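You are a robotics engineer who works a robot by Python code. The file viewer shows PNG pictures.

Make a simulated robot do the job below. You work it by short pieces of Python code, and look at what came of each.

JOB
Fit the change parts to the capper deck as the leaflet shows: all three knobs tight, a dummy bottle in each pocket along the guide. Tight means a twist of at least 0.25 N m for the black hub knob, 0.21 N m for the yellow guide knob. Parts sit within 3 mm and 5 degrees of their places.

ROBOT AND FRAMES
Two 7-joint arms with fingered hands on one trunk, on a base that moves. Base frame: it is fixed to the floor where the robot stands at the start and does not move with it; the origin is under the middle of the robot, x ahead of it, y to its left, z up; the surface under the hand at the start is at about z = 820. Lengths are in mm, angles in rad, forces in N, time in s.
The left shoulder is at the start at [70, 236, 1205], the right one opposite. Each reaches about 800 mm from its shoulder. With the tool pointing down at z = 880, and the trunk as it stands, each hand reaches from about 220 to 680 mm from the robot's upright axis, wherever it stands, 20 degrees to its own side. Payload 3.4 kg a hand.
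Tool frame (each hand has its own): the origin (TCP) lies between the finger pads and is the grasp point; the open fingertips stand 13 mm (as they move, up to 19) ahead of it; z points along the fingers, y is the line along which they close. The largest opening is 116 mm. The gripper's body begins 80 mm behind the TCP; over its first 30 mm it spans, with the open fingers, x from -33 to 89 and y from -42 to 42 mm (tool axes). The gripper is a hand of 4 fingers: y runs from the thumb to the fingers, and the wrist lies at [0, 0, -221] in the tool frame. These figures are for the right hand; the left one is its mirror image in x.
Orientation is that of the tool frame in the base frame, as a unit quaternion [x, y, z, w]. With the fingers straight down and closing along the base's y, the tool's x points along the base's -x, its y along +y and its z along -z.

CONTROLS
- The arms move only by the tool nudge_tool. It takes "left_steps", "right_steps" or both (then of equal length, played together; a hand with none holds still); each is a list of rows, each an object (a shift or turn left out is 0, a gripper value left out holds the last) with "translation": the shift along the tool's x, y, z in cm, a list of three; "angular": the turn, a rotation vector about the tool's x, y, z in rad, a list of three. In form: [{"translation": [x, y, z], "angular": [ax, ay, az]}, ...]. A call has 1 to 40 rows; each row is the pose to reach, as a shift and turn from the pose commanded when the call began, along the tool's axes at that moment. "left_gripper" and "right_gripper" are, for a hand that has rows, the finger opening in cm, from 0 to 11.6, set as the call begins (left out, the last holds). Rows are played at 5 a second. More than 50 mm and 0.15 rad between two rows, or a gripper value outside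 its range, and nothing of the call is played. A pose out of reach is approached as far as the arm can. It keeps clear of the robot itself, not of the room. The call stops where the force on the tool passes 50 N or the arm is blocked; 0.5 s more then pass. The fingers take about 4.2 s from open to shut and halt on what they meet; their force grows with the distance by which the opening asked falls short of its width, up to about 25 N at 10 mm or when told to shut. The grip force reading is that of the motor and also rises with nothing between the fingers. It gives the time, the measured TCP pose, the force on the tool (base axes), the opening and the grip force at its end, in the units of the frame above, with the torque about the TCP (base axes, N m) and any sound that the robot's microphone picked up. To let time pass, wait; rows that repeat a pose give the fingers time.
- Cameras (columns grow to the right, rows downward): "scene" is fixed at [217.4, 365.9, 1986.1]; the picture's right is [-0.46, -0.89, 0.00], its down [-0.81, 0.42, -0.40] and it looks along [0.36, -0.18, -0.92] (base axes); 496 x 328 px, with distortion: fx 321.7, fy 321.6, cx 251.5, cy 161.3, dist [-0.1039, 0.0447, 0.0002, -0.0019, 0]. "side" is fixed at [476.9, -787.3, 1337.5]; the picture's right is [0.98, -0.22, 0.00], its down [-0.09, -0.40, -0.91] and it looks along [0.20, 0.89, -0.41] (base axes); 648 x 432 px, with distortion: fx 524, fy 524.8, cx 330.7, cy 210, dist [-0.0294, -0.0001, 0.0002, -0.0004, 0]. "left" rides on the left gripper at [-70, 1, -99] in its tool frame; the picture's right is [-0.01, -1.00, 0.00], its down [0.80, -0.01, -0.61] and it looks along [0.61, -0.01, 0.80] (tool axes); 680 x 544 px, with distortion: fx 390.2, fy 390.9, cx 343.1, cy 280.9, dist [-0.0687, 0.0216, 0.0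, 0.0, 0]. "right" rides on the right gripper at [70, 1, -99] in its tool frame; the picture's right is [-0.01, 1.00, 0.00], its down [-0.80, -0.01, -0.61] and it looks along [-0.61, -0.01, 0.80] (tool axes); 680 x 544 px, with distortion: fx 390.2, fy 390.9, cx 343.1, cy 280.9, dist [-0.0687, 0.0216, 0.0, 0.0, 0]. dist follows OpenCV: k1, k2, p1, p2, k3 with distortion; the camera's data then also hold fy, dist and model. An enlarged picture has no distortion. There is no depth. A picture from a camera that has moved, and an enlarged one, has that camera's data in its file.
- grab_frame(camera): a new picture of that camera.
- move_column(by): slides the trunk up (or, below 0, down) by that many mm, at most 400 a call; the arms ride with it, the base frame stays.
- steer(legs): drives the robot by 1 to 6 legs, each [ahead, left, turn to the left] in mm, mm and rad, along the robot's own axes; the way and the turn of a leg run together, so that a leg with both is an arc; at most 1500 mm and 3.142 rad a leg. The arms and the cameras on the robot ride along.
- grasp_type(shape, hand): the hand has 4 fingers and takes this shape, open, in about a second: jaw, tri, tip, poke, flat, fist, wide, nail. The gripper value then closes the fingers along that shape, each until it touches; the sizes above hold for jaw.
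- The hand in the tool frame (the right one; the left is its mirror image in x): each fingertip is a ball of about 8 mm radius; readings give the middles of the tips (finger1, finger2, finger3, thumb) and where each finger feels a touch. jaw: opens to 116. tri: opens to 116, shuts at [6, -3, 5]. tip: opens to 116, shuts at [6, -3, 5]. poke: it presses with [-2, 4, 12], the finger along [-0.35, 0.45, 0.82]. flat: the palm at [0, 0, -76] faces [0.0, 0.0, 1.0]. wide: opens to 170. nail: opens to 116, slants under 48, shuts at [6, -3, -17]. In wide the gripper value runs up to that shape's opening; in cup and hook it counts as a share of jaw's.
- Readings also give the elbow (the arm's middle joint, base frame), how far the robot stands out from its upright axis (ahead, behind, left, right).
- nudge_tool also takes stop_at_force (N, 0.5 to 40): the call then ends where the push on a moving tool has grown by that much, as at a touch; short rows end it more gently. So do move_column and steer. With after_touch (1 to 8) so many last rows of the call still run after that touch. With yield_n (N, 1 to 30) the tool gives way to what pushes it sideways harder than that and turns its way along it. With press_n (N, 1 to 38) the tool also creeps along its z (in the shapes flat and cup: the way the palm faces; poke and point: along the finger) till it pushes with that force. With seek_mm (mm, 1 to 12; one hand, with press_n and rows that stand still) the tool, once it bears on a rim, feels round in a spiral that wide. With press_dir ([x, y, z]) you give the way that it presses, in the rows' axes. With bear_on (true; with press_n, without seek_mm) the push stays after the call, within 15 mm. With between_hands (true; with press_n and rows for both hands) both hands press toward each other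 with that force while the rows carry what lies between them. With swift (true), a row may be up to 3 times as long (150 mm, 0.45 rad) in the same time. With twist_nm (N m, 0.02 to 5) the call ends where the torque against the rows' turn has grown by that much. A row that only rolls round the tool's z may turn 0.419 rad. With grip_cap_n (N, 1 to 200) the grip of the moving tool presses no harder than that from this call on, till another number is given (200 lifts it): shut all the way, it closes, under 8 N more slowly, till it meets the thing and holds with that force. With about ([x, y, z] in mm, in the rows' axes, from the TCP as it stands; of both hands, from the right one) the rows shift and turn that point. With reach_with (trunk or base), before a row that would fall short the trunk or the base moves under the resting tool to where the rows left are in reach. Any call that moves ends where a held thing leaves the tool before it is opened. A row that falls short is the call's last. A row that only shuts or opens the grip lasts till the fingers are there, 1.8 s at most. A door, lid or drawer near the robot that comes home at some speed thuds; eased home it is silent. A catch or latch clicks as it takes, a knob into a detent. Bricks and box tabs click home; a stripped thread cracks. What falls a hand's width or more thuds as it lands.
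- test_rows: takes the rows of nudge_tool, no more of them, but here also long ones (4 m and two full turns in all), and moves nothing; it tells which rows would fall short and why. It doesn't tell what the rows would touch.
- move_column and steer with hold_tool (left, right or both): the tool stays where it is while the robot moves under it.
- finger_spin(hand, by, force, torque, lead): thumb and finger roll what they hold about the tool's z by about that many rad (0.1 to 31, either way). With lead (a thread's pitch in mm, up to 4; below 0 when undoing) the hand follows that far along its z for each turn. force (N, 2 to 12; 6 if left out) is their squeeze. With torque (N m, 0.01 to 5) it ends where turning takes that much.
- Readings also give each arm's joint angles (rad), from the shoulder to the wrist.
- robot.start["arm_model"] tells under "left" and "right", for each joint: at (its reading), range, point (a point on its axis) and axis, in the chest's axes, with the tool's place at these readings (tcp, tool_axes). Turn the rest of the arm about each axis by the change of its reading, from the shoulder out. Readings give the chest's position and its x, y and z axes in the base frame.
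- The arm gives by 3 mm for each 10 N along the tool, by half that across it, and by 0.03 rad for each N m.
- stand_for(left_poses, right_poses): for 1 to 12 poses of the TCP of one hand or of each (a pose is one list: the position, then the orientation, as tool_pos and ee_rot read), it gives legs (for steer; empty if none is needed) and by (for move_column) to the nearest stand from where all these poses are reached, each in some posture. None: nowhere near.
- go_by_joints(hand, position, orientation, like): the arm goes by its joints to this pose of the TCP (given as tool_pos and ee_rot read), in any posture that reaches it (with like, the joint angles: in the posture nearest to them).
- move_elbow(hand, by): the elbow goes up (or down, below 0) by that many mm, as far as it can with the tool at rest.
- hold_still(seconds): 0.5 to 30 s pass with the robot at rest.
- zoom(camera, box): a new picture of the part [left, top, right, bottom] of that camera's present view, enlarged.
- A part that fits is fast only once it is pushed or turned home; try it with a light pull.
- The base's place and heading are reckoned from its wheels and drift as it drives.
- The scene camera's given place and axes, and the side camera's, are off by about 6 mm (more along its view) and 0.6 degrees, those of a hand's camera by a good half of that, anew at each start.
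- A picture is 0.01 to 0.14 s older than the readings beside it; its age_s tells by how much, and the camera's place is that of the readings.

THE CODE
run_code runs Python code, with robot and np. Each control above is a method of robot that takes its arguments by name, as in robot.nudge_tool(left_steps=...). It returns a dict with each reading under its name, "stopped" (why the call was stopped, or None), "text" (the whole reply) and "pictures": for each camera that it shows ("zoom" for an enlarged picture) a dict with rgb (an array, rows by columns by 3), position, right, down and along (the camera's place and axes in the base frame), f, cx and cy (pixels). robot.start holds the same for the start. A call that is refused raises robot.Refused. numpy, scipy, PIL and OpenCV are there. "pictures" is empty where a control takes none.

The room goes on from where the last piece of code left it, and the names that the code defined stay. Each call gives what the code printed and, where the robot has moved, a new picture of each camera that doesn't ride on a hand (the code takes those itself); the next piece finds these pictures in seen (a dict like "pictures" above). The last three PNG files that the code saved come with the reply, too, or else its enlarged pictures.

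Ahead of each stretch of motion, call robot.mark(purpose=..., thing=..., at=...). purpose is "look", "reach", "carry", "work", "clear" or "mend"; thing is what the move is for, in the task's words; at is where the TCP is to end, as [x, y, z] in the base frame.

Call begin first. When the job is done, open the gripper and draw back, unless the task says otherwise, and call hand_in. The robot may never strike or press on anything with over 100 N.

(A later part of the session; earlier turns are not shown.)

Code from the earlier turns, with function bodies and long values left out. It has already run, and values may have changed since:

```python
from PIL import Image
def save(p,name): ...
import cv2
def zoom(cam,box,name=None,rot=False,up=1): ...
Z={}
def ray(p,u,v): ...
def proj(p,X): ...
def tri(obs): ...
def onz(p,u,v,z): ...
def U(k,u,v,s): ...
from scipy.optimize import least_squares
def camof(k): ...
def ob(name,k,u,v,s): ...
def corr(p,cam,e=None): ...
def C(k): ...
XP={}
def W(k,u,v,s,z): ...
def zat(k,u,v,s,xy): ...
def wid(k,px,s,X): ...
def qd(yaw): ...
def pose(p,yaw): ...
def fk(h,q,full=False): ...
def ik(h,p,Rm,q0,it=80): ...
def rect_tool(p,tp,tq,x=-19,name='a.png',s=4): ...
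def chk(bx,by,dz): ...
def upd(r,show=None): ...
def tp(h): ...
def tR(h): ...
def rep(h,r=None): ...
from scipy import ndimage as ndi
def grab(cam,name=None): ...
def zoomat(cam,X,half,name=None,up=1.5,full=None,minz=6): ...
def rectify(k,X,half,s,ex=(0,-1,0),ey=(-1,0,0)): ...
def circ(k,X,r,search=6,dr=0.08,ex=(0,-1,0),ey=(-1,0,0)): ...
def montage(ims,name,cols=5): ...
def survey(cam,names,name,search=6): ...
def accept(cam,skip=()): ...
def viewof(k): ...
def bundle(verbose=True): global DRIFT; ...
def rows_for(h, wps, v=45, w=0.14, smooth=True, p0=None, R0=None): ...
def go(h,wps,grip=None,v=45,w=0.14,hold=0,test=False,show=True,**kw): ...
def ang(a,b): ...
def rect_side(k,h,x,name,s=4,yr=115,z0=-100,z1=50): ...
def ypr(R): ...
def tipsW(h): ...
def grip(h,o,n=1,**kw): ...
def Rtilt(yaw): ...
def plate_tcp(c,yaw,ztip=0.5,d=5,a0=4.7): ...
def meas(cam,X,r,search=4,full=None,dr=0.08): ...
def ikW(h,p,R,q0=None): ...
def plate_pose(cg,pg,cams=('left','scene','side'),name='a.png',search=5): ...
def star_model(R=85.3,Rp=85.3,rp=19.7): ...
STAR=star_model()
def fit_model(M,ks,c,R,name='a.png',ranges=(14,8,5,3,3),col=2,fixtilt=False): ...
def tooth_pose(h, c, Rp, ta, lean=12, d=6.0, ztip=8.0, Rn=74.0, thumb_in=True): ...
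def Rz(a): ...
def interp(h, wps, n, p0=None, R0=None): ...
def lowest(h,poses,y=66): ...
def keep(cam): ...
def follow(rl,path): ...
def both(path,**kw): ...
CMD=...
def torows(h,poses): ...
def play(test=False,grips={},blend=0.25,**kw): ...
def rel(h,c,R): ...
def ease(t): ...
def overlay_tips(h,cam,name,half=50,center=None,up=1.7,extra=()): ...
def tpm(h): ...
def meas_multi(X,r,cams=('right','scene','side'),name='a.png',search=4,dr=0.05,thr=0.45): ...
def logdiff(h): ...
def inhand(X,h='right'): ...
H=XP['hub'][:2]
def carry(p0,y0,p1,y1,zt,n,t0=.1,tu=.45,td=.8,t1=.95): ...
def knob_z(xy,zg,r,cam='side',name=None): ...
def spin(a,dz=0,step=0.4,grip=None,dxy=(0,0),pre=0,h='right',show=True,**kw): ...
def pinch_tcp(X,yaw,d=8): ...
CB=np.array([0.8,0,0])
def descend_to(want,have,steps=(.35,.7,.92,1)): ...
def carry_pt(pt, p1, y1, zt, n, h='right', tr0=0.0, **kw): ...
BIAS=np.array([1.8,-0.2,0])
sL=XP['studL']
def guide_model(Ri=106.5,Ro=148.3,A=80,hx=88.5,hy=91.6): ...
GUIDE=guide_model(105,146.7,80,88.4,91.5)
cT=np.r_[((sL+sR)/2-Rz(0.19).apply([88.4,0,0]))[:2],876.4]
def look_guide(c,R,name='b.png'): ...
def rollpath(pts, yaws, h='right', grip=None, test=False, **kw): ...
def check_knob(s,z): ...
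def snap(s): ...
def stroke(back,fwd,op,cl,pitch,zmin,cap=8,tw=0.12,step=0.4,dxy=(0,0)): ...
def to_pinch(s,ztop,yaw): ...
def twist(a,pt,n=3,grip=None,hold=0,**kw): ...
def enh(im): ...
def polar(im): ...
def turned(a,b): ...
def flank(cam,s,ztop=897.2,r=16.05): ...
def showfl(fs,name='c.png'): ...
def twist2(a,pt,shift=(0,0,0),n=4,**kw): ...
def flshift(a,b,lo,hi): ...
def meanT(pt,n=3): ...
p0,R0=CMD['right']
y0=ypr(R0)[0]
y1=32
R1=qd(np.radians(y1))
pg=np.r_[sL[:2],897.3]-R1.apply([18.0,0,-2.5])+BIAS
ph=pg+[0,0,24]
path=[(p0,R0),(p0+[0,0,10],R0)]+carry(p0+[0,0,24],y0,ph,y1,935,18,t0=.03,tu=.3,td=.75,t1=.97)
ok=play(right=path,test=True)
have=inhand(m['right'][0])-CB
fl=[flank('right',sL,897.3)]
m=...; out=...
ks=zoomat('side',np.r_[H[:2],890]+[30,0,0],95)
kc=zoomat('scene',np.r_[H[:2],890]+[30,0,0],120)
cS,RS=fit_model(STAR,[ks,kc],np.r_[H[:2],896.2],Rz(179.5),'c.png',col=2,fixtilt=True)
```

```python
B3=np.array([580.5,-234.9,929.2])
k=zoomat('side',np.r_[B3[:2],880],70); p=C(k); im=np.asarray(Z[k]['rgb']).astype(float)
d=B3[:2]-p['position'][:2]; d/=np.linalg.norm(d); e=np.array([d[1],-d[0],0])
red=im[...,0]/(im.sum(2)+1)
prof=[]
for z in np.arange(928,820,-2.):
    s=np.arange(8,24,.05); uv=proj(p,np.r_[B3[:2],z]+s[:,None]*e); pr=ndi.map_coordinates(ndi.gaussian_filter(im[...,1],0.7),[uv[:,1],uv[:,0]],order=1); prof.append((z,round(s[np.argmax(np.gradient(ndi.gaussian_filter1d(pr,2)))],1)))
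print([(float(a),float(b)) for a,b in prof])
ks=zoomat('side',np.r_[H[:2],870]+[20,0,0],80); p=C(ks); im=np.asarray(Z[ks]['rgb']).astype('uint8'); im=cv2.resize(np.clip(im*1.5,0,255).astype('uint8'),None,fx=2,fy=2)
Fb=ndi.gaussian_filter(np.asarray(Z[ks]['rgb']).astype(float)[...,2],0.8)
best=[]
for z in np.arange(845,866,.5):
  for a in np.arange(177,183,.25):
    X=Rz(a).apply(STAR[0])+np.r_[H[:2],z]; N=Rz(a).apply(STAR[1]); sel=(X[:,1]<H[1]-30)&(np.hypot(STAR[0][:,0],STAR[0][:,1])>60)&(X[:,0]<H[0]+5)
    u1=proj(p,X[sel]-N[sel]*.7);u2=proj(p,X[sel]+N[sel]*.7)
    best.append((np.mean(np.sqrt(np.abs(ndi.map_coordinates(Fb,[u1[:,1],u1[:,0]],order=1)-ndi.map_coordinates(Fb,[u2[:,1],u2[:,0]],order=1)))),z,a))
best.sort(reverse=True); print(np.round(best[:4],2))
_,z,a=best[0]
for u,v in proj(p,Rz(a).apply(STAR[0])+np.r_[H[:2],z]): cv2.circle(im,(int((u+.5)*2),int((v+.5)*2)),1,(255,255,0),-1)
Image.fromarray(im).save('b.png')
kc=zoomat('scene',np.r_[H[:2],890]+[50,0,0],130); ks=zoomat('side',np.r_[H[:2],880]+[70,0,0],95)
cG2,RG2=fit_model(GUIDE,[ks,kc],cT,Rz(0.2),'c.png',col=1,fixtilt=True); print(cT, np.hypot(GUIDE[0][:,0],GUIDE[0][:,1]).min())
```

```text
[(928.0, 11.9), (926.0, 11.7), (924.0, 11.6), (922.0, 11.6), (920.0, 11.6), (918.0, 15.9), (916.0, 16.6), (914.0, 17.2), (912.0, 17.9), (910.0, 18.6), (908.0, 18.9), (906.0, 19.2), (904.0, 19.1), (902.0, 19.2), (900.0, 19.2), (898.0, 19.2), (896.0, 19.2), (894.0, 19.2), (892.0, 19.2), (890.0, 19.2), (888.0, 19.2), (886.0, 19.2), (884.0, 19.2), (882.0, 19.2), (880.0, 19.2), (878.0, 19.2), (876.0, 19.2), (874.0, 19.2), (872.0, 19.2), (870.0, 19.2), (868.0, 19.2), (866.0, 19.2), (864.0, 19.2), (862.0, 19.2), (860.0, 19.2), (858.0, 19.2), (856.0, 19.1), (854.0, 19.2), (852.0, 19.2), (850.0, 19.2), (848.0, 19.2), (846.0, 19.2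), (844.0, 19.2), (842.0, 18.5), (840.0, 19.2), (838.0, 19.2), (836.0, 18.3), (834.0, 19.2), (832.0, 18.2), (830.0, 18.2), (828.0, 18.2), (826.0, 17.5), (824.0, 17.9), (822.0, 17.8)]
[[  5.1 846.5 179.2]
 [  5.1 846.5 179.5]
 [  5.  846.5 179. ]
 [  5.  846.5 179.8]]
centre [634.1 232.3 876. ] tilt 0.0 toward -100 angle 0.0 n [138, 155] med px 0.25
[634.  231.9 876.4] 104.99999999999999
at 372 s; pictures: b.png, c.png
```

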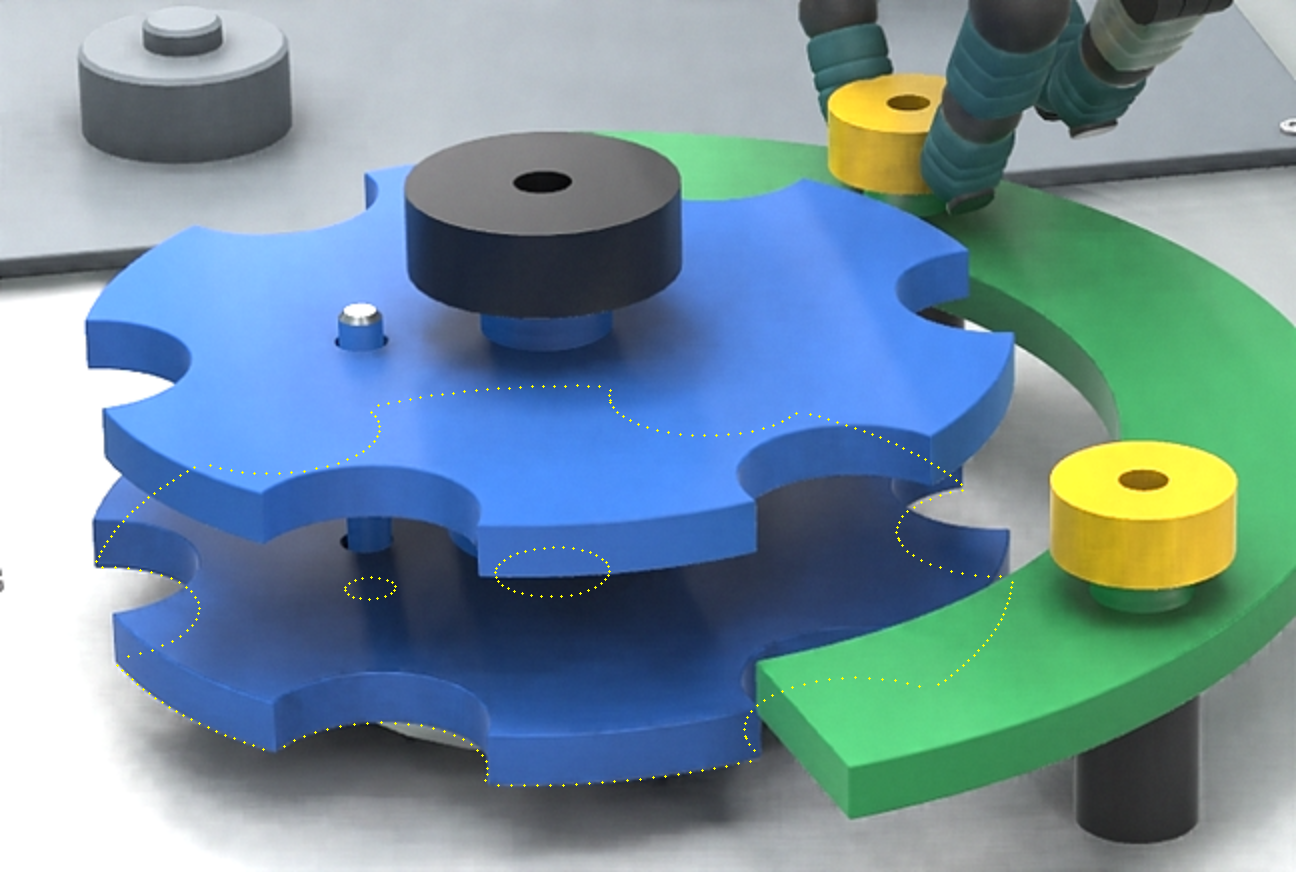

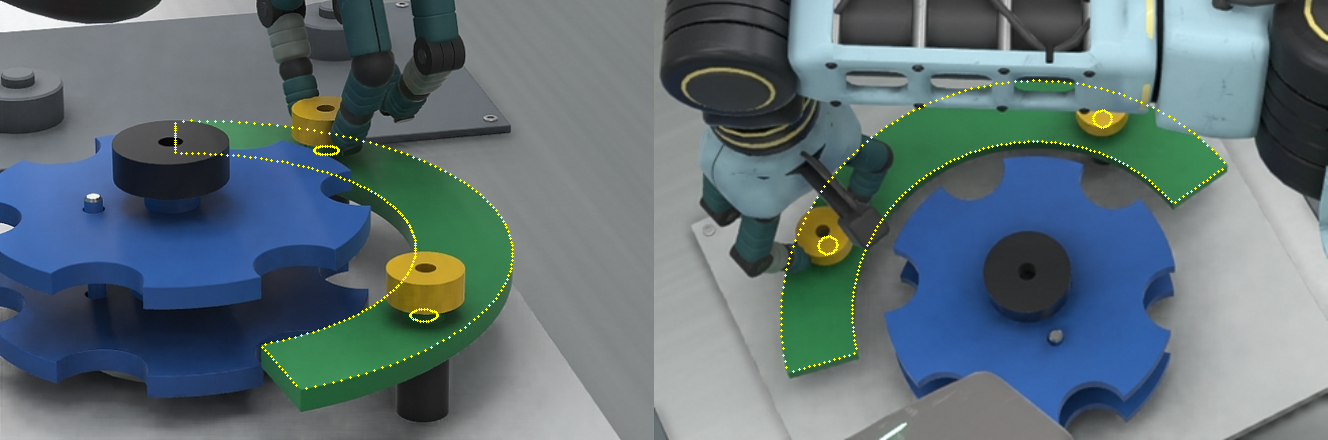

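```python
BOT={'bot1':np.array([606.2,-73.4,929.2]),'bot2':np.array([561.8,-146.8,929.2]),'bot3':np.array([580.5,-234.9,929.2])}
POCK={a:np.r_[np.array([634.2,231.7])+85.4*np.array([np.cos(np.radians(a-0.9)),np.sin(np.radians(a-0.9))]),896.2] for a in (60,0,-60)}; print(POCK)
p0,R0=CMD['right']; y0=ypr(R0)[0]
pg=BOT['bot1']+[0,0,-21.7]+BIAS; ph=pg+[0,0,20]
path=[(p0,R0),(p0+[0,0,10],R0)]+carry(p0+[0,0,24],y0,ph+[0,0,14],0,962,17,t0=.02,tu=.3,td=.75,t1=.95)
path+=[(ph+[0,0,4],path[-1][1]),(ph,path[-1][1])]
print(max(np.linalg.norm(path[i+1][0]-path[i][0]) for i in range(len(path)-1)))
ok=play(right=path+[(pg,path[-1][1]),(pg+[0,0,116],path[-1][1]),(np.r_[POCK[60][:2],1023],path[-1][1]),(np.r_[POCK[60][:2],912],path[-1][1])],test=True)
if ok:
    robot.mark(purpose='reach',thing='first dummy bottle',at=pg.tolist())
    play(right=path,grips={'right':40})
    m=meas_multi(BOT['bot1'],10.6,cams=('right',),dr=0.03); have=inhand(m['right'][0]); print(have-CB)
    grab('right','b.png')
```

```text
{60: array([678.1, 305. , 896.2]), 0: array([719.6, 230.4, 896.2]), -60: array([675.7, 157.1, 896.2])}
40.03235110899289
every row is in reach
right off aim [-0.1  0.6 -1. ] [-0.11, 0.0, -0.23]
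t 378.4 right [607.9 -73.  926.5] yaw,pitch,roll [0.23, -0.0, -0.11] F [-0.5, 0.3, 0.0] T [0.0, 0.0, -0.04] open 40.7 grip 0.2
   q [0.939, 1.772, -1.194, 2.044, 1.567, -1.297, -1.279] tips [[19.6, 27.4, 5.1], [-19.1, 27.1, 3.9], [-19.2, -28.0, 4.7], [18.3, -27.4, 3.7]]
   | right joints allow a turn about the tool's z of: [4.189, -1.745]
right [605.6 -73.8 929.2] 10.78 0.64
[ 0.8  0.1 -4. ]
at 378 s; pictures: scene, side, a.png, b.png
```

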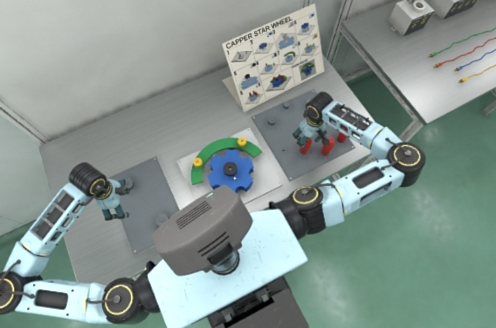

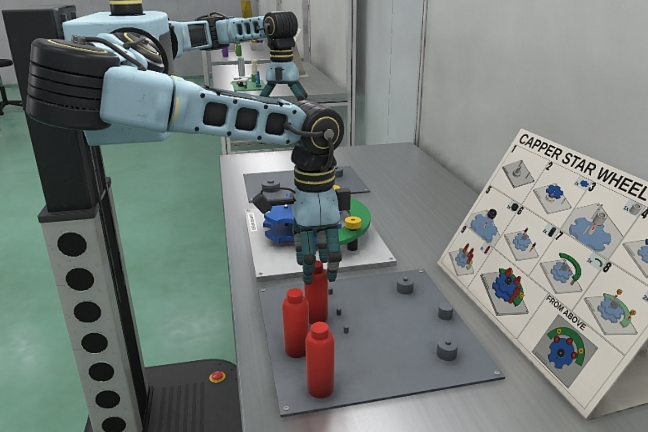

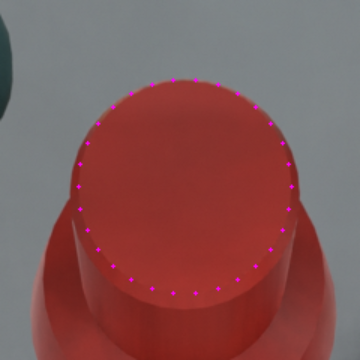

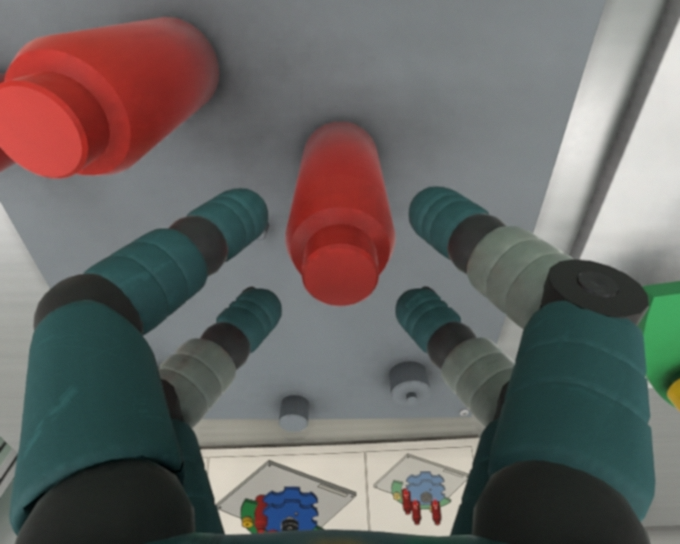

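```python
BP={'r':18.6,'rb':17.0,'cb':3.0,'h':104.0,'rn':11.55}
def bot_sil(p,top,ax):
    ax=ax/np.linalg.norm(ax); e1=np.cross([0,1,0],ax); e1/=np.linalg.norm(e1); e2=np.cross(ax,e1); th=np.radians(np.arange(0,360,3))
    def part(pr):
        Q=np.vstack([np.c_[r*np.cos(th),r*np.sin(th),np.full(len(th),-d)] for d,r in pr]); uv=proj(p,top+Q@np.array([e1,e2,ax]))
        i=cv2.convexHull(uv.astype('float32'),returnPoints=False).ravel(); return Q[i],uv[i]
    parts=[part([(0,10.6),(1,BP['rn']),(13,BP['rn'])]),part([(13,15.7),(22,BP['r']),(BP['h']-BP['cb'],BP['r']),(BP['h'],BP['rb'])])]
    Qs=[];Ns=[]
    for j,(Q,uv) in enumerate(parts):
        c=uv.mean(0); oth=parts[1-j][1].astype('float32')
        for a in range(len(Q)):
            b=(a+1)%len(Q); L=np.linalg.norm(Q[b]-Q[a]); t=uv[b]-uv[a]; n=np.array([t[1],-t[0]])/(np.linalg.norm(t)+1e-9); n*=np.sign(n@(uv[a]-c))
            for f in (np.arange(max(1,int(L)))+.5)/max(1,int(L)):
                u=uv[a]+t*f
                if cv2.pointPolygonTest(oth,(float(u[0]),float(u[1])),True)<-2: Qs.append(Q[a]+(Q[b]-Q[a])*f); Ns.append(n)
    return np.array(Qs),np.array(Ns)
def bot_X(Q,top,ax,sr=1):
    ax=ax/np.linalg.norm(ax); e1=np.cross([0,1,0],ax); e1/=np.linalg.norm(e1); e2=np.cross(ax,e1)
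    Q=Q.copy(); m=Q[:,2]<-13.5; Q[m,:2]*=sr; return top+Q@np.array([e1,e2,ax])
def fit_bot(ks,top,lean=(0,0),name='a.png',ranges=(4,2,1,.6),wz=1.0,wl=0.02,fr=False,cams=None,quiet=False):
    # lean: xy of bottom minus xy of top
    ims_={k:np.asarray(Z[k]['rgb']).astype(float) for k in ks}; cams=cams or {k:C(k) for k in ks}
    F={k:ndi.gaussian_filter(im[...,0]-(im[...,1]+im[...,2])/2,0.8) for k,im in ims_.items()}
    x0=np.r_[top,lean,0.]; x=x0.copy(); axf=lambda x:np.array([-x[3],-x[4],BP['h']])
    for rgm in ranges:
        data=[]
        for k in ks:
            p=cams[k]; Q,n=bot_sil(p,x[:3],axf(x)); X=bot_X(Q,x[:3],axf(x),1+x[5]/BP['r']); uv=proj(p,X); sc=p['f']/((X-p['position'])@p['along']); rg=max(2.5,rgm*np.median(sc))
            s=np.arange(-rg-3,rg+3.01,.25); co=uv[:,None]+s[None,:,None]*n[:,None]
            pr=ndi.map_coordinates(F[k],[co[...,1],co[...,0]],order=1,mode='nearest'); g=-np.gradient(pr,axis=1)*4
            j=g[:,12:-12].argmax(1)+12; i=np.arange(len(j)); Hh,Wd=F[k].shape
            ok=(g[i,j]>2.5)&(j>12)&(j<len(s)-13)&(uv[:,0]>3)&(uv[:,0]<Wd-3)&(uv[:,1]>3)&(uv[:,1]<Hh-3)&(pr[i,j-12]>18)&(pr[i,j+12]<0.45*pr[i,j-12])
            data.append((p,Q[ok],co[i,j][ok],n[ok],sc[ok]))
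        def res(x): return np.concatenate([((proj(p,bot_X(Q,x[:3],axf(x),1+x[5]/BP['r']))-e)*n).sum(1)/sc for p,Q,e,n,sc in data if len(Q)>1]+[(x-x0)*[.01,.01,.01,.01,.01,.01]]+[(x-x0)[2:]*[wz/5,wl/5,wl/5,0 if fr else 10]]*25)
        s_=least_squares(res,x,loss='soft_l1',f_scale=max(rgm/6,0.12)); x=s_.x
    if not quiet: print('top',np.round(x[:3],1),'bottom',np.round(x[:2]+x[3:5],1),'lean',np.round(x[3:5],1),'r %.2f'%(BP['r']+x[5]),'n',[len(d[1]) for d in data],'med mm %.2f'%np.median(np.abs(s_.fun[:sum(len(d[1]) for d in data)])))
    if name:
        out=[]
        for k,d in zip(ks,data):
            im=ims_[k].astype('uint8'); sc=520/im.shape[0]; im=cv2.resize(im,None,fx=sc,fy=sc); p=cams[k]; Q,n=bot_sil(p,x[:3],axf(x))
            for u,v in proj(p,bot_X(Q[::2],x[:3],axf(x),1+x[5]/BP['r'])): cv2.circle(im,(int((u+.5)*sc),int((v+.5)*sc)),1,(255,255,0),-1)
            out.append(im)
        Image.fromarray(np.hstack(out)).save(name)
    return x
k3=zoomat('side',np.r_[BOT['bot3'][:2],880],70); k3c=zoomat('scene',np.r_[BOT['bot3'][:2],880],70)
fit_bot([k3,k3c],BOT['bot3'],name='a.png',fr=True,wl=5,wz=.1)
kr=zoomat('right',BOT['bot1']-[0,0,30],45); k1=zoomat('side',np.r_[BOT['bot1'][:2],880],70)
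fit_bot([kr],BOT['bot1'],name=None,fr=True,wl=5,wz=5)
fit_bot([k1],BOT['bot1'],name=None,wl=5,wz=5)
x=fit_bot([kr,k1],BOT['bot1'],name='b.png')
x=fit_bot([kr],BOT['bot1'],name=None,wz=5); print(inhand(x[:3])-CB)
```

```text
top [ 580.6 -235.1  929.6] bottom [ 580.6 -235.1] lean [0.  0.1] r 18.96 n [305, 160] med mm 0.09
top [605.6 -73.9 929.2] bottom [605.6 -74. ] lean [-0.  -0.1] r 18.95 n [316] med mm 0.05
top [606.6 -73.1 929.2] bottom [606.7 -73.1] lean [ 0.1 -0. ] r 18.60 n [167] med mm 0.15
top [606.4 -73.8 928.9] bottom [605.6 -74.1] lean [-0.8 -0.3] r 18.83 n [317, 164] med mm 0.20
top [605.4 -73.8 929.5] bottom [604.9 -74. ] lean [-0.4 -0.2] r 18.61 n [309] med mm 0.16
[ 1.   0.1 -4.3]
at 378 s; pictures: a.png, b.png
```

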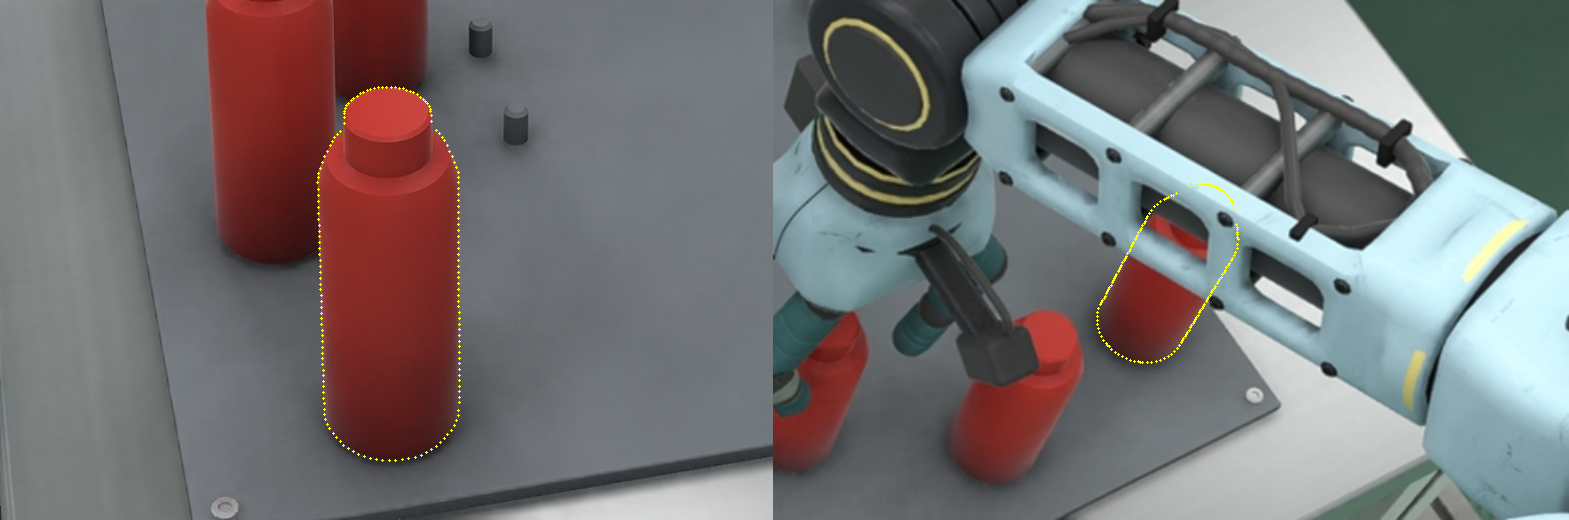

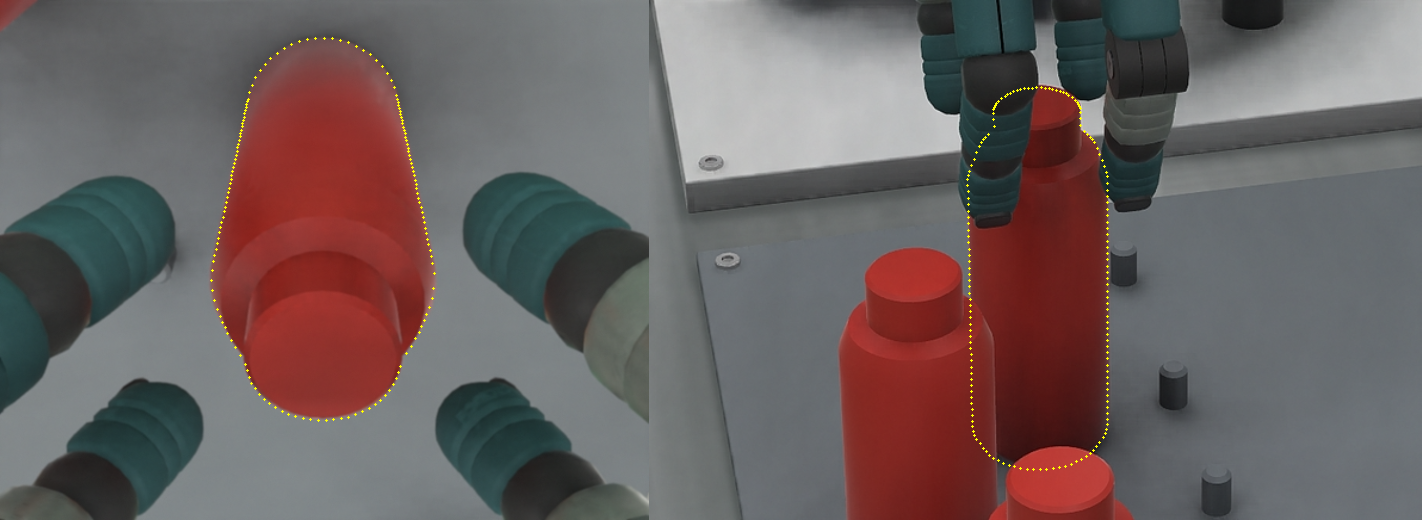

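```python
BP['r']=18.95;BP['rb']=17.3
def see_bot(top,lean=(0,0),wl=5,wz=5,name=None):
    kr=zoomat('right',np.array(top)-[0,0,30],50); x=fit_bot([kr],top,lean,name=name,wl=wl,wz=wz)
    h=inhand(x[:3]); print('top in hand',h-CB,'bottom in hand',inhand(x[:3]+np.r_[x[3:5],-104])-CB); return x,h
x,have=see_bot(BOT['bot1'])
descend_to([0,0,-22.3],have,steps=(.5,.9,1))
x,have=see_bot(BOT['bot1'])
if np.hypot(*(have-CB)[:2])<1.6:
    play(right=[tuple(CMD['right'])],grips={'right':5},grip_cap_n=12)
    x,have=see_bot(BOT['bot1'],wl=.02,name='a.png')
```

```text
top [605.6 -73.9 929.2] bottom [605.6 -74. ] lean [-0.  -0.1] r 18.95 n [315] med mm 0.05
top in hand [ 0.8  0.  -4. ] bottom in hand [  0.8  -0.2 100. ]
right off aim [1.3 1.4 1.8] [-0.2, -0.0, -0.17]
t 379.3 right [608.5 -72.  910.8] yaw,pitch,roll [0.23, -0.0, -0.23] F [-0.1, -0.2, -0.1] T [0.01, 0.0, 0.02] open 40.7 grip 0.0
   q [0.913, 1.756, -1.22, 2.033, 1.539, -1.25, -1.272] tips [[19.6, 27.4, 5.1], [-19.1, 27.1, 3.9], [-19.2, -28.0, 4.7], [18.3, -27.4, 3.7]]
   | right joints allow a turn about the tool's z of: [4.189, -1.745]
top [605.5 -73.3 930.9] bottom [605.4 -73.3] lean [-0.1  0. ] r 18.95 n [323] med mm 0.06
top in hand [ -0.2  -0.3 -20.8] bottom in hand [-0.1 -0.7 83.2]
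right off aim [ 0.6  0.9 -1.3] [-0.15, -0.0, -0.13]
t 380.6 right [608.1 -72.1 908.1] yaw,pitch,roll [0.23, -0.0, -0.23] F [0.4, 0.6, 0.2] T [-0.01, 0.04, 0.05] open 21.4 grip 8.4
   q [0.911, 1.754, -1.222, 2.033, 1.539, -1.248, -1.272] tips [[18.8, 16.3, 3.9], [-18.7, 15.7, 4.2], [-19.3, -17.0, 4.7], [19.7, -15.8, 2.8]]
   | left_mean force: [0.01, -0.06, -0.08]
   | right_mean force: [0.09, -0.01, 0.19]
   | right_touch: [[14.0, 11.5, 3.6], [-14.0, 12.1, 3.0], [-13.7, -11.9, 4.1], [13.5, -11.9, 3.3]]
   | right joints allow a turn about the tool's z of: [4.189, -1.745]
top [606.  -73.3 929.3] bottom [604.1 -73.8] lean [-1.9 -0.5] r 18.95 n [233] med mm 0.13
top in hand [ -1.6  -0.2 -21.2] bottom in hand [ 0.3 -1.1 82.8]
at 381 s; pictures: scene, side, a.png
```

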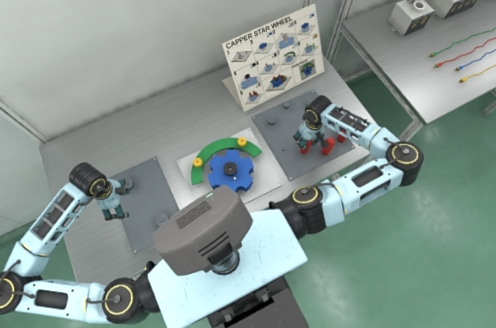

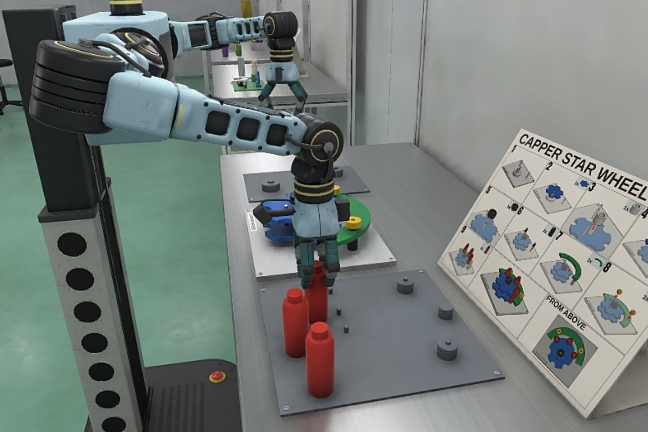

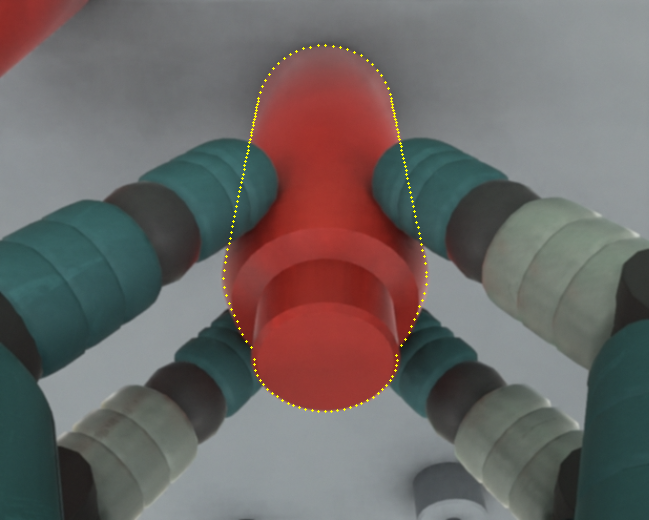

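```python
def look_pocket(a,name='a.png'):
    top=tp('right')-BIAS+[0,0,21.5]
    ks=zoomat('side',(top+POCK[a])/2-[0,0,10],75); kr=keep('right'); krz=zoomat('right',top-[0,0,45],62)
    print('side :',end=' '); xs=fit_bot([ks],top,name=None,wl=.02,wz=.02)
    print('hand :',end=' '); xh=fit_bot([krz],top,name=None,wl=.02,wz=.3)
    print('both :',end=' '); xb=fit_bot([ks,krz],top,name=name,wl=.02,wz=.02)
    c,Rr=fit_model(STAR,[kr],cS,RS,'b.png',col=2,fixtilt=True); az=np.degrees(np.arctan2(*Rr.apply([1,0,0])[1::-1]))-180+a
    pk=c+85.4*np.array([np.cos(np.radians(az)),np.sin(np.radians(az)),0]); print('pocket by hand cam',pk,'fixed',POCK[a])
    return xs,xh,xb,pk
p0,R0=CMD['right']; ph=np.r_[POCK[60][:2],986]+BIAS
path=[(p0+[0,0,4],R0)]+carry(p0+[0,0,6],0,ph,0,1024,22,t0=.08,tu=.42,td=.72,t1=.92)
if play(right=path,test=True):
    robot.mark(purpose='carry',thing='first dummy bottle',at=[*ph[:2],914.5])
    play(right=path)
    xs,xh,xb,pk=look_pocket(60)
```

```text
every row is in reach
right off aim [-0.1  0.   0.5] [-0.11, 0.0, -0.23]
t 386.5 right [679.8 304.8 986.5] yaw,pitch,roll [0.23, -0.0, -0.11] F [0.1, -0.1, -1.0] T [0.0, -0.03, -0.03] open 21.4 grip 11.8
   q [1.374, 0.567, -1.351, 1.93, 1.45, -1.731, -0.243] tips [[18.6, 16.0, 2.2], [-18.5, 16.0, 3.3], [-19.3, -17.0, 4.7], [19.7, -15.8, 2.8]]
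   | right_touch: [[14.2, 11.4, 2.7], [-15.0, 12.1, 2.9], [-14.6, -12.5, 4.4], [15.2, -11.5, 2.3]]
   | right joints allow a turn about the tool's z of: [3.316, -2.618]
side : top [ 678.4  300.  1008.6] bottom [678.4 304.2] lean [0.1 4.3] r 18.95 n [229] med mm 0.09
hand : top [ 676.6  304.3 1009.8] bottom [676.6 304.3] lean [0.1 0.1] r 18.95 n [186] med mm 0.08
both : top [ 678.9  304.  1007.8] bottom [678.6 305.1] lean [-0.3  1.1] r 18.95 n [231, 154] med mm 0.11
centre [632.3 231.1 896.8] tilt 0.0 toward 174 angle 178.7 n [100] med px 0.27
pocket by hand cam [676.7 304.1 896.8] fixed [678.1 305.  896.2]
at 386 s; pictures: scene, side, a.png, b.png
```

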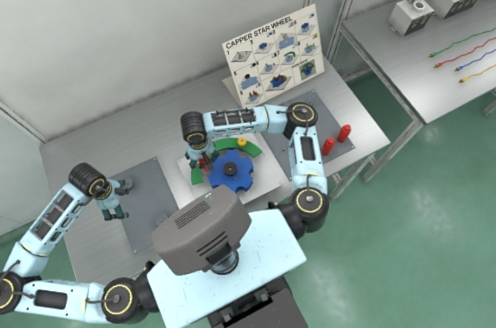

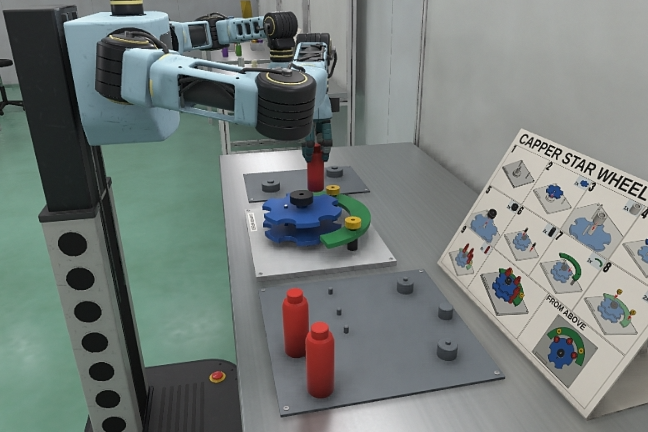

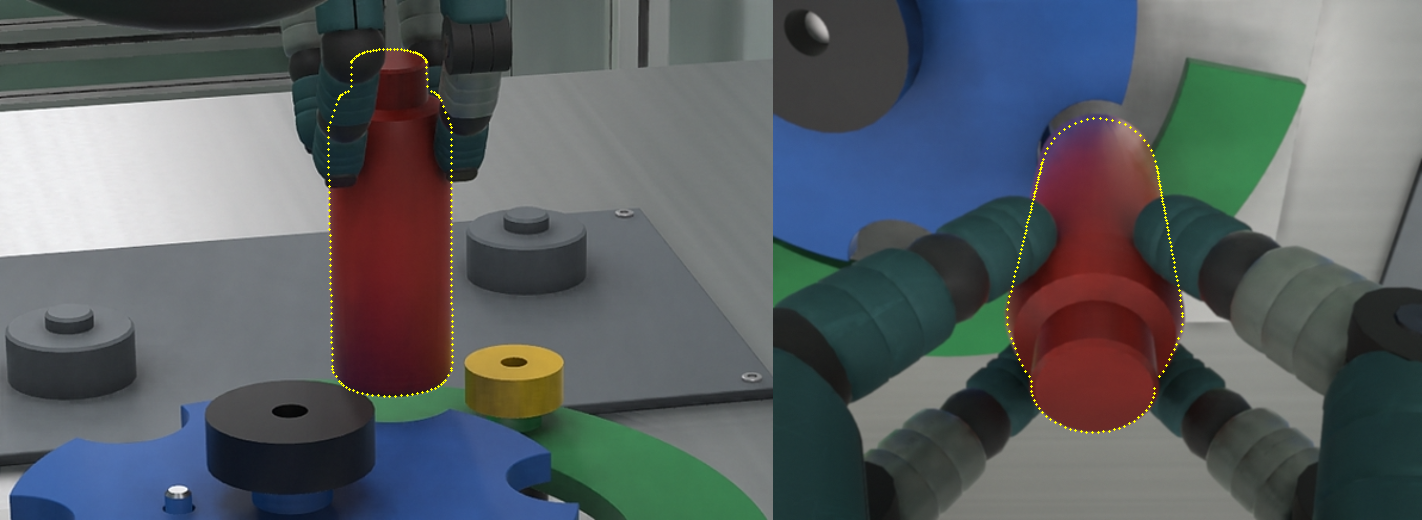

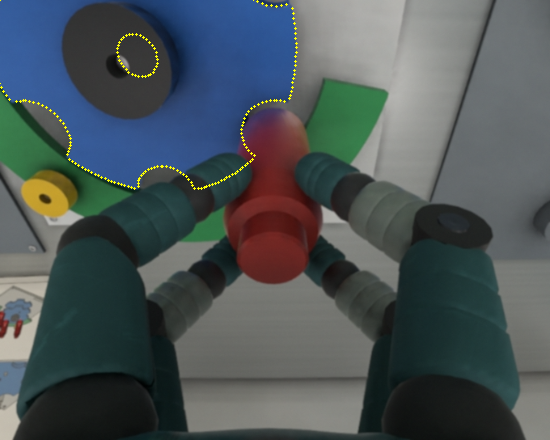

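```python
def lower_bot(dxy=(0,0),zb=903.8):
    p0,R=CMD['right']; p1=p0+np.r_[dxy,0]; D=zb-832
    zs=list(np.arange(4,D-5,5))+[D-5,D-3,D-1.5,D,D+1.2,D+2.4,D+3.6,D+4.8]
    return play(right=[(p1-[0,0,z],R) for z in zs],stop_at_force=4)
def check_bot(a,name='a.png',cams=('side','scene')):
    top=np.r_[POCK[a][:2],936]; ks=[zoomat(c,top-[0,0,45],70) for c in cams]
    return fit_bot(ks,top,name=name,wl=.3,wz=.02)
r=lower_bot((-0.1,0))
check_bot(60,cams=('side','right')); grab('right','b.png');
```

```text
STOPPED: stopped in row 19 (right hand): the force on the tool changed by as much as was asked; the commanded pose now lies on the row's line, as far along as the tool got
right off aim [1.1 0.2 5.1] [-0.09, 0.11, -0.17]
t 390.9 right [680.8 305.  914.6] yaw,pitch,roll [0.23, 0.11, -0.11] F [-0.8, 0.8, -0.5] T [-0.01, 0.04, 0.03] open 21.4 grip 12.2
   q [1.255, 0.569, -1.442, 1.897, 1.304, -1.611, -0.272] tips [[18.6, 16.0, 2.2], [-18.5, 16.0, 3.3], [-19.3, -17.0, 4.7], [18.9, -15.1, 3.8]]
   | right_touch: [[14.0, 12.1, 3.0], [-13.9, 12.0, 2.6], [-14.2, -12.9, 4.4], [15.5, -12.2, 2.7]]
   | right joints allow a turn about the tool's z of: [3.491, -2.618]
   | stopped in row 19 (right hand): the force on the tool changed by as much as was asked; the commanded pose now lies on the row's line, as far along as the tool got
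top [677.7 303.9 937.3] bottom [678.4 305.1] lean [0.7 1.2] r 18.95 n [48, 125] med mm 0.16
at 391 s; pictures: scene, side, a.png, b.png
```

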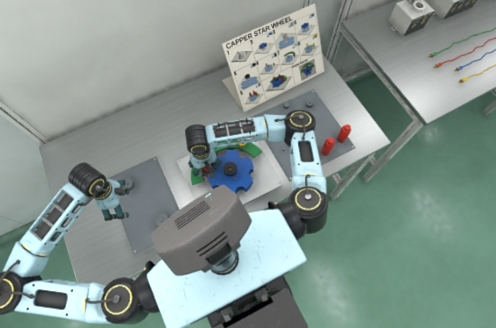

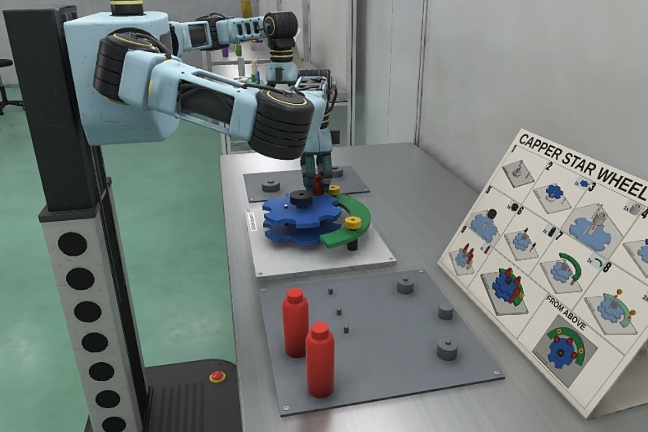

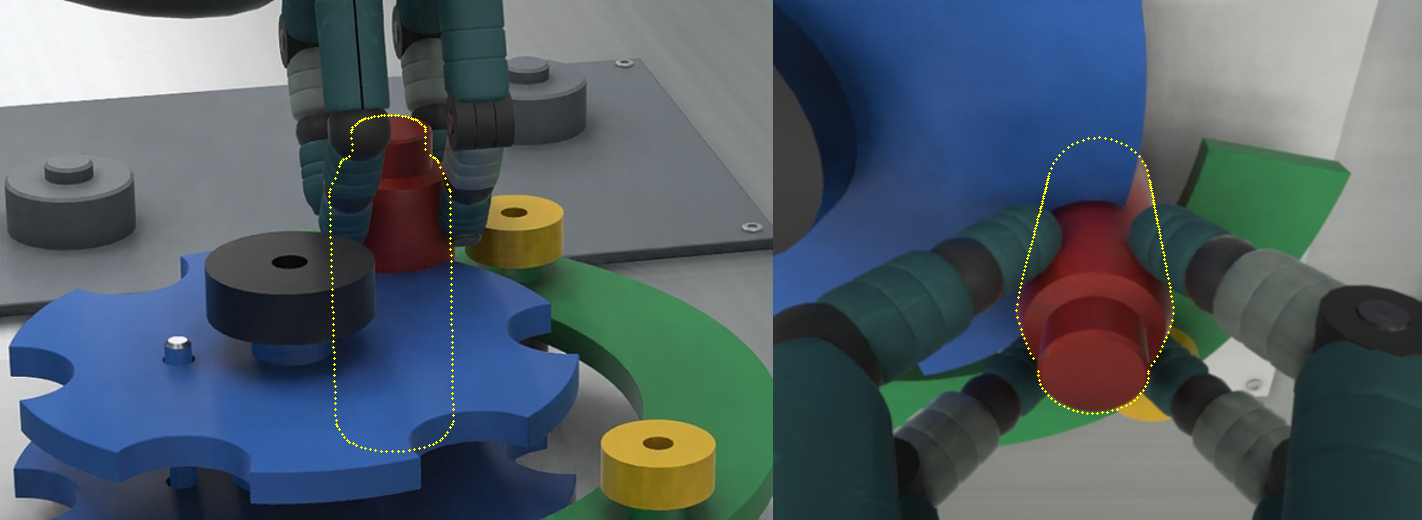

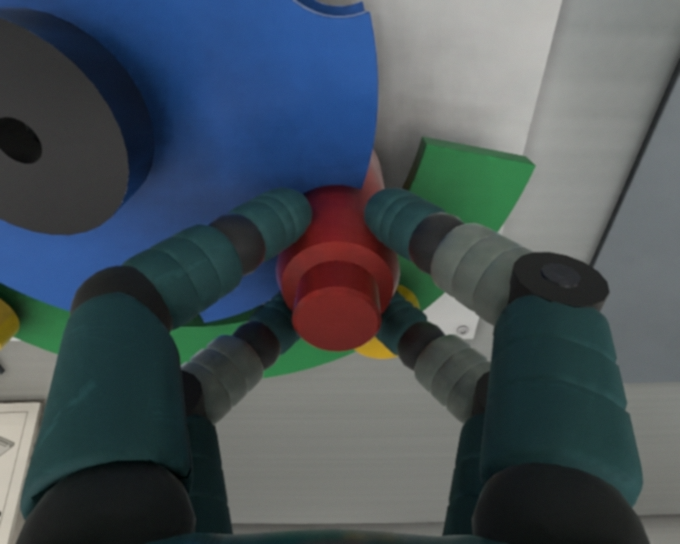

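```python
def to_bot(b,nm,n=18):
    p0,R0=CMD['right']; pg=BOT[b]+[0,0,-21.7]+BIAS; ph=pg+[0,0,20]
    path=[(p0,R0),(p0+[0,0,10],R0),(p0+[0,0,26],R0),(p0+[0,0,40],R0)]+carry(p0+[0,0,42],0,ph+[0,0,16],0,968,n,t0=.0,tu=.25,td=.72,t1=.92)
    path+=[(ph+[0,0,5],path[-1][1]),(ph,path[-1][1])]
    print(max(np.linalg.norm(path[i+1][0]-path[i][0]) for i in range(len(path)-1)))
    if not play(right=path+[(pg,path[-1][1]),(pg+[0,0,116],path[-1][1])],test=True): return None,None
    robot.mark(purpose='clear',thing='dummy bottle',at=path[3][0].tolist())
    play(right=path[:4],grips={'right':40},blend=0)
    robot.mark(purpose='reach',thing=nm,at=pg.tolist())
    play(right=path[4:])
    return see_bot(BOT[b],name='b.png')
x,have=to_bot('bot2','second dummy bottle')
check_bot(60);
```

```text
42.214686137635276
every row is in reach
right off aim [-1.5 -0.1  0.4] [0.0, -0.11, -0.0]
t 392.9 right [679.3 304.9 955. ] yaw,pitch,roll [0.23, -0.0, -0.11] F [0.3, -0.1, -0.3] T [0.02, 0.02, 0.01] open 40.7 grip 0.1
   q [1.309, 0.571, -1.381, 1.925, 1.377, -1.686, -0.255] tips [[18.7, 27.7, 5.3], [-18.9, 27.9, 4.4], [-18.1, -28.2, 4.1], [18.4, -27.7, 4.4]]
   | right joints allow a turn about the tool's z of: [3.316, -2.618]
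right off aim [-4.6 -1.6  2.1] [0.11, 0.0, 0.46]
t 397.7 right [ 559.  -148.6  929.6] yaw,pitch,roll [-0.46, -0.0, 0.11] F [0.0, -0.4, 0.1] T [0.02, -0.03, 0.02] open 40.7 grip 0.0
   q [1.157, 1.951, -1.447, 1.962, 1.611, -1.271, -1.553] tips [[18.7, 27.7, 5.3], [-18.9, 27.9, 4.4], [-18.1, -28.2, 4.1], [18.4, -27.7, 4.4]]
   | right joints allow a turn about the tool's z of: [4.538, -1.396]
top [ 561.3 -147.3  929.6] bottom [ 561.2 -147.3] lean [-0.1  0. ] r 18.95 n [317] med mm 0.06
top in hand [-3.8  1.7 -1.6] bottom in hand [ -3.7   1.9 102.4]
top [678.9 305.1 936.6] bottom [679.  304.8] lean [ 0.1 -0.3] r 18.95 n [137, 162] med mm 0.15
at 398 s; pictures: scene, side, b.png, a.png
```

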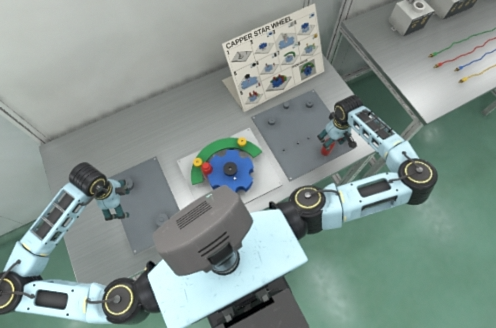

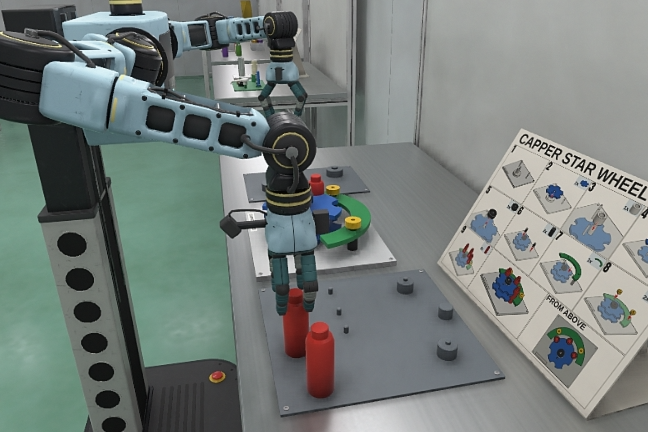

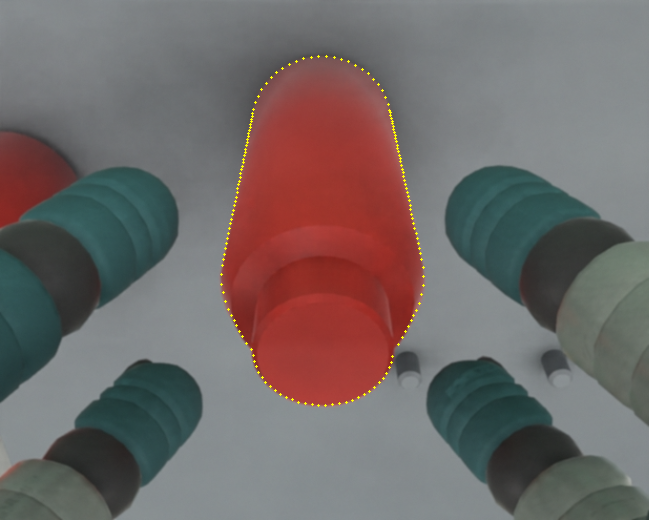

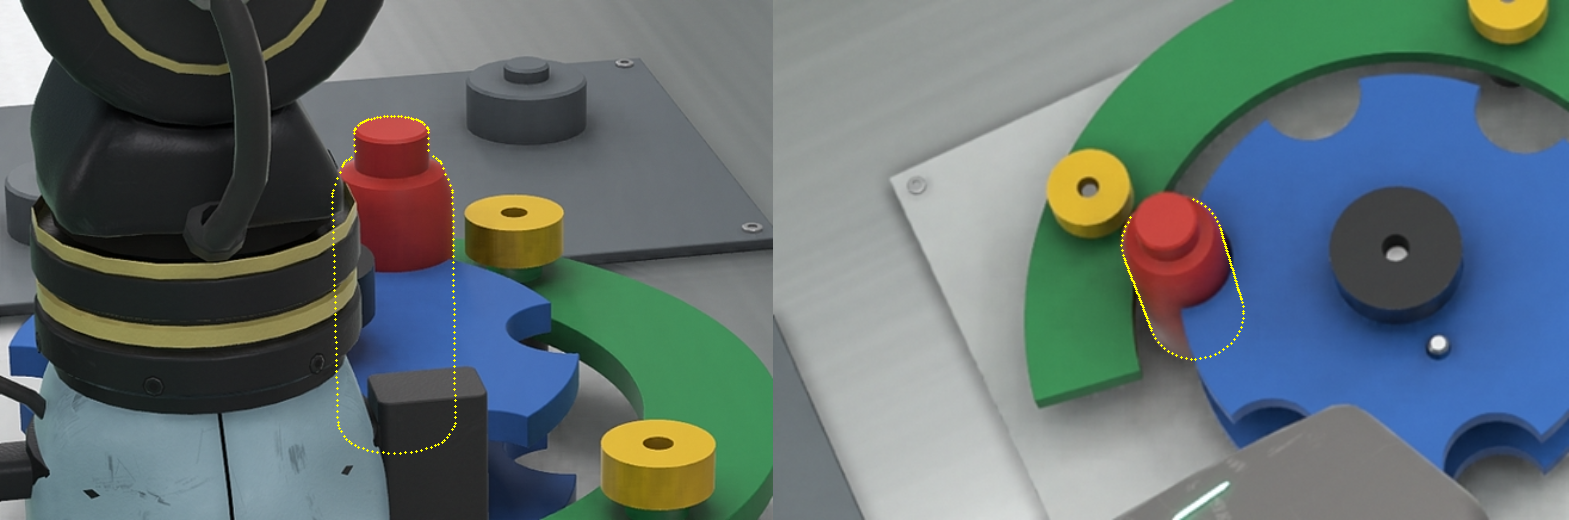

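```python
def grip_bot(b,have,gain=1.0):
    h=have-CB; h[:2]*=gain
    descend_to([0,0,-22.3],h+CB,steps=(.45,.85,1))
    x,have=see_bot(BOT[b]); e=(have-CB)[:2]
    if np.hypot(*e)>4: return False
    p0,R=CMD['right']
    if np.hypot(*e)>0.9:
        p1=p0+tR('right').apply(np.r_[e,0]); play(right=[(p1,R)]*4,grips={'right':5},grip_cap_n=12)
    else: play(right=[(p0,R)],grips={'right':5},grip_cap_n=12)
    see_bot(BOT[b],wl=.02,name='a.png'); return True
grip_bot('bot2',have,0.7)
```

```text
right off aim [-1.2 -0.8 -0. ] [-0.03, 0.0, 0.34]
t 398.8 right [ 563.9 -147.1  907.3] yaw,pitch,roll [-0.46, 0.0, 0.0] F [0.7, 0.2, -0.1] T [0.02, -0.05, -0.02] open 40.7 grip 0.1
   q [1.133, 1.915, -1.484, 1.941, 1.588, -1.211, -1.538] tips [[18.7, 27.7, 5.3], [-18.9, 27.9, 4.4], [-18.1, -28.2, 4.1], [18.4, -27.7, 4.4]]
   | right joints allow a turn about the tool's z of: [4.538, -1.396]
top [ 560.1 -147.8  930.5] bottom [ 560.  -147.9] lean [-0.1 -0.1] r 18.95 n [325] med mm 0.08
top in hand [ -0.1  -0.7 -22.5] bottom in hand [-0.  -0.8 81.5]
right off aim [-0.9 -0.7 -0.5] [-0.02, 0.0, 0.26]
t 400.1 right [ 563.9 -147.2  906.8] yaw,pitch,roll [-0.46, 0.0, 0.0] F [0.1, -0.5, -0.5] T [-0.01, -0.02, 0.01] open 19.5 grip 8.3
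   q [1.133, 1.915, -1.485, 1.941, 1.588, -1.211, -1.538] tips [[18.9, 15.1, 4.0], [-18.9, 14.8, 4.7], [-19.1, -17.2, 4.5], [19.3, -16.6, 3.0]]
   | left_mean force: [-0.13, -0.13, -0.06]
   | right_mean force: [-0.02, -0.31, 0.11]
   | right_touch: [[14.7, 11.8, 3.7], [-14.0, 11.4, 4.4], [-13.7, -14.1, 4.5], [15.1, -11.3, 3.5]]
   | right joints allow a turn about the tool's z of: [4.538, -1.396]
top [ 563.6 -148.7  929.3] bottom [ 558.9 -148.1] lean [-4.7  0.6] r 18.95 n [195] med mm 0.14
top in hand [ -3.7  -1.5 -21.7] bottom in hand [ 1.1 -0.9 82.3]
at 400 s; pictures: scene, side, a.png
```

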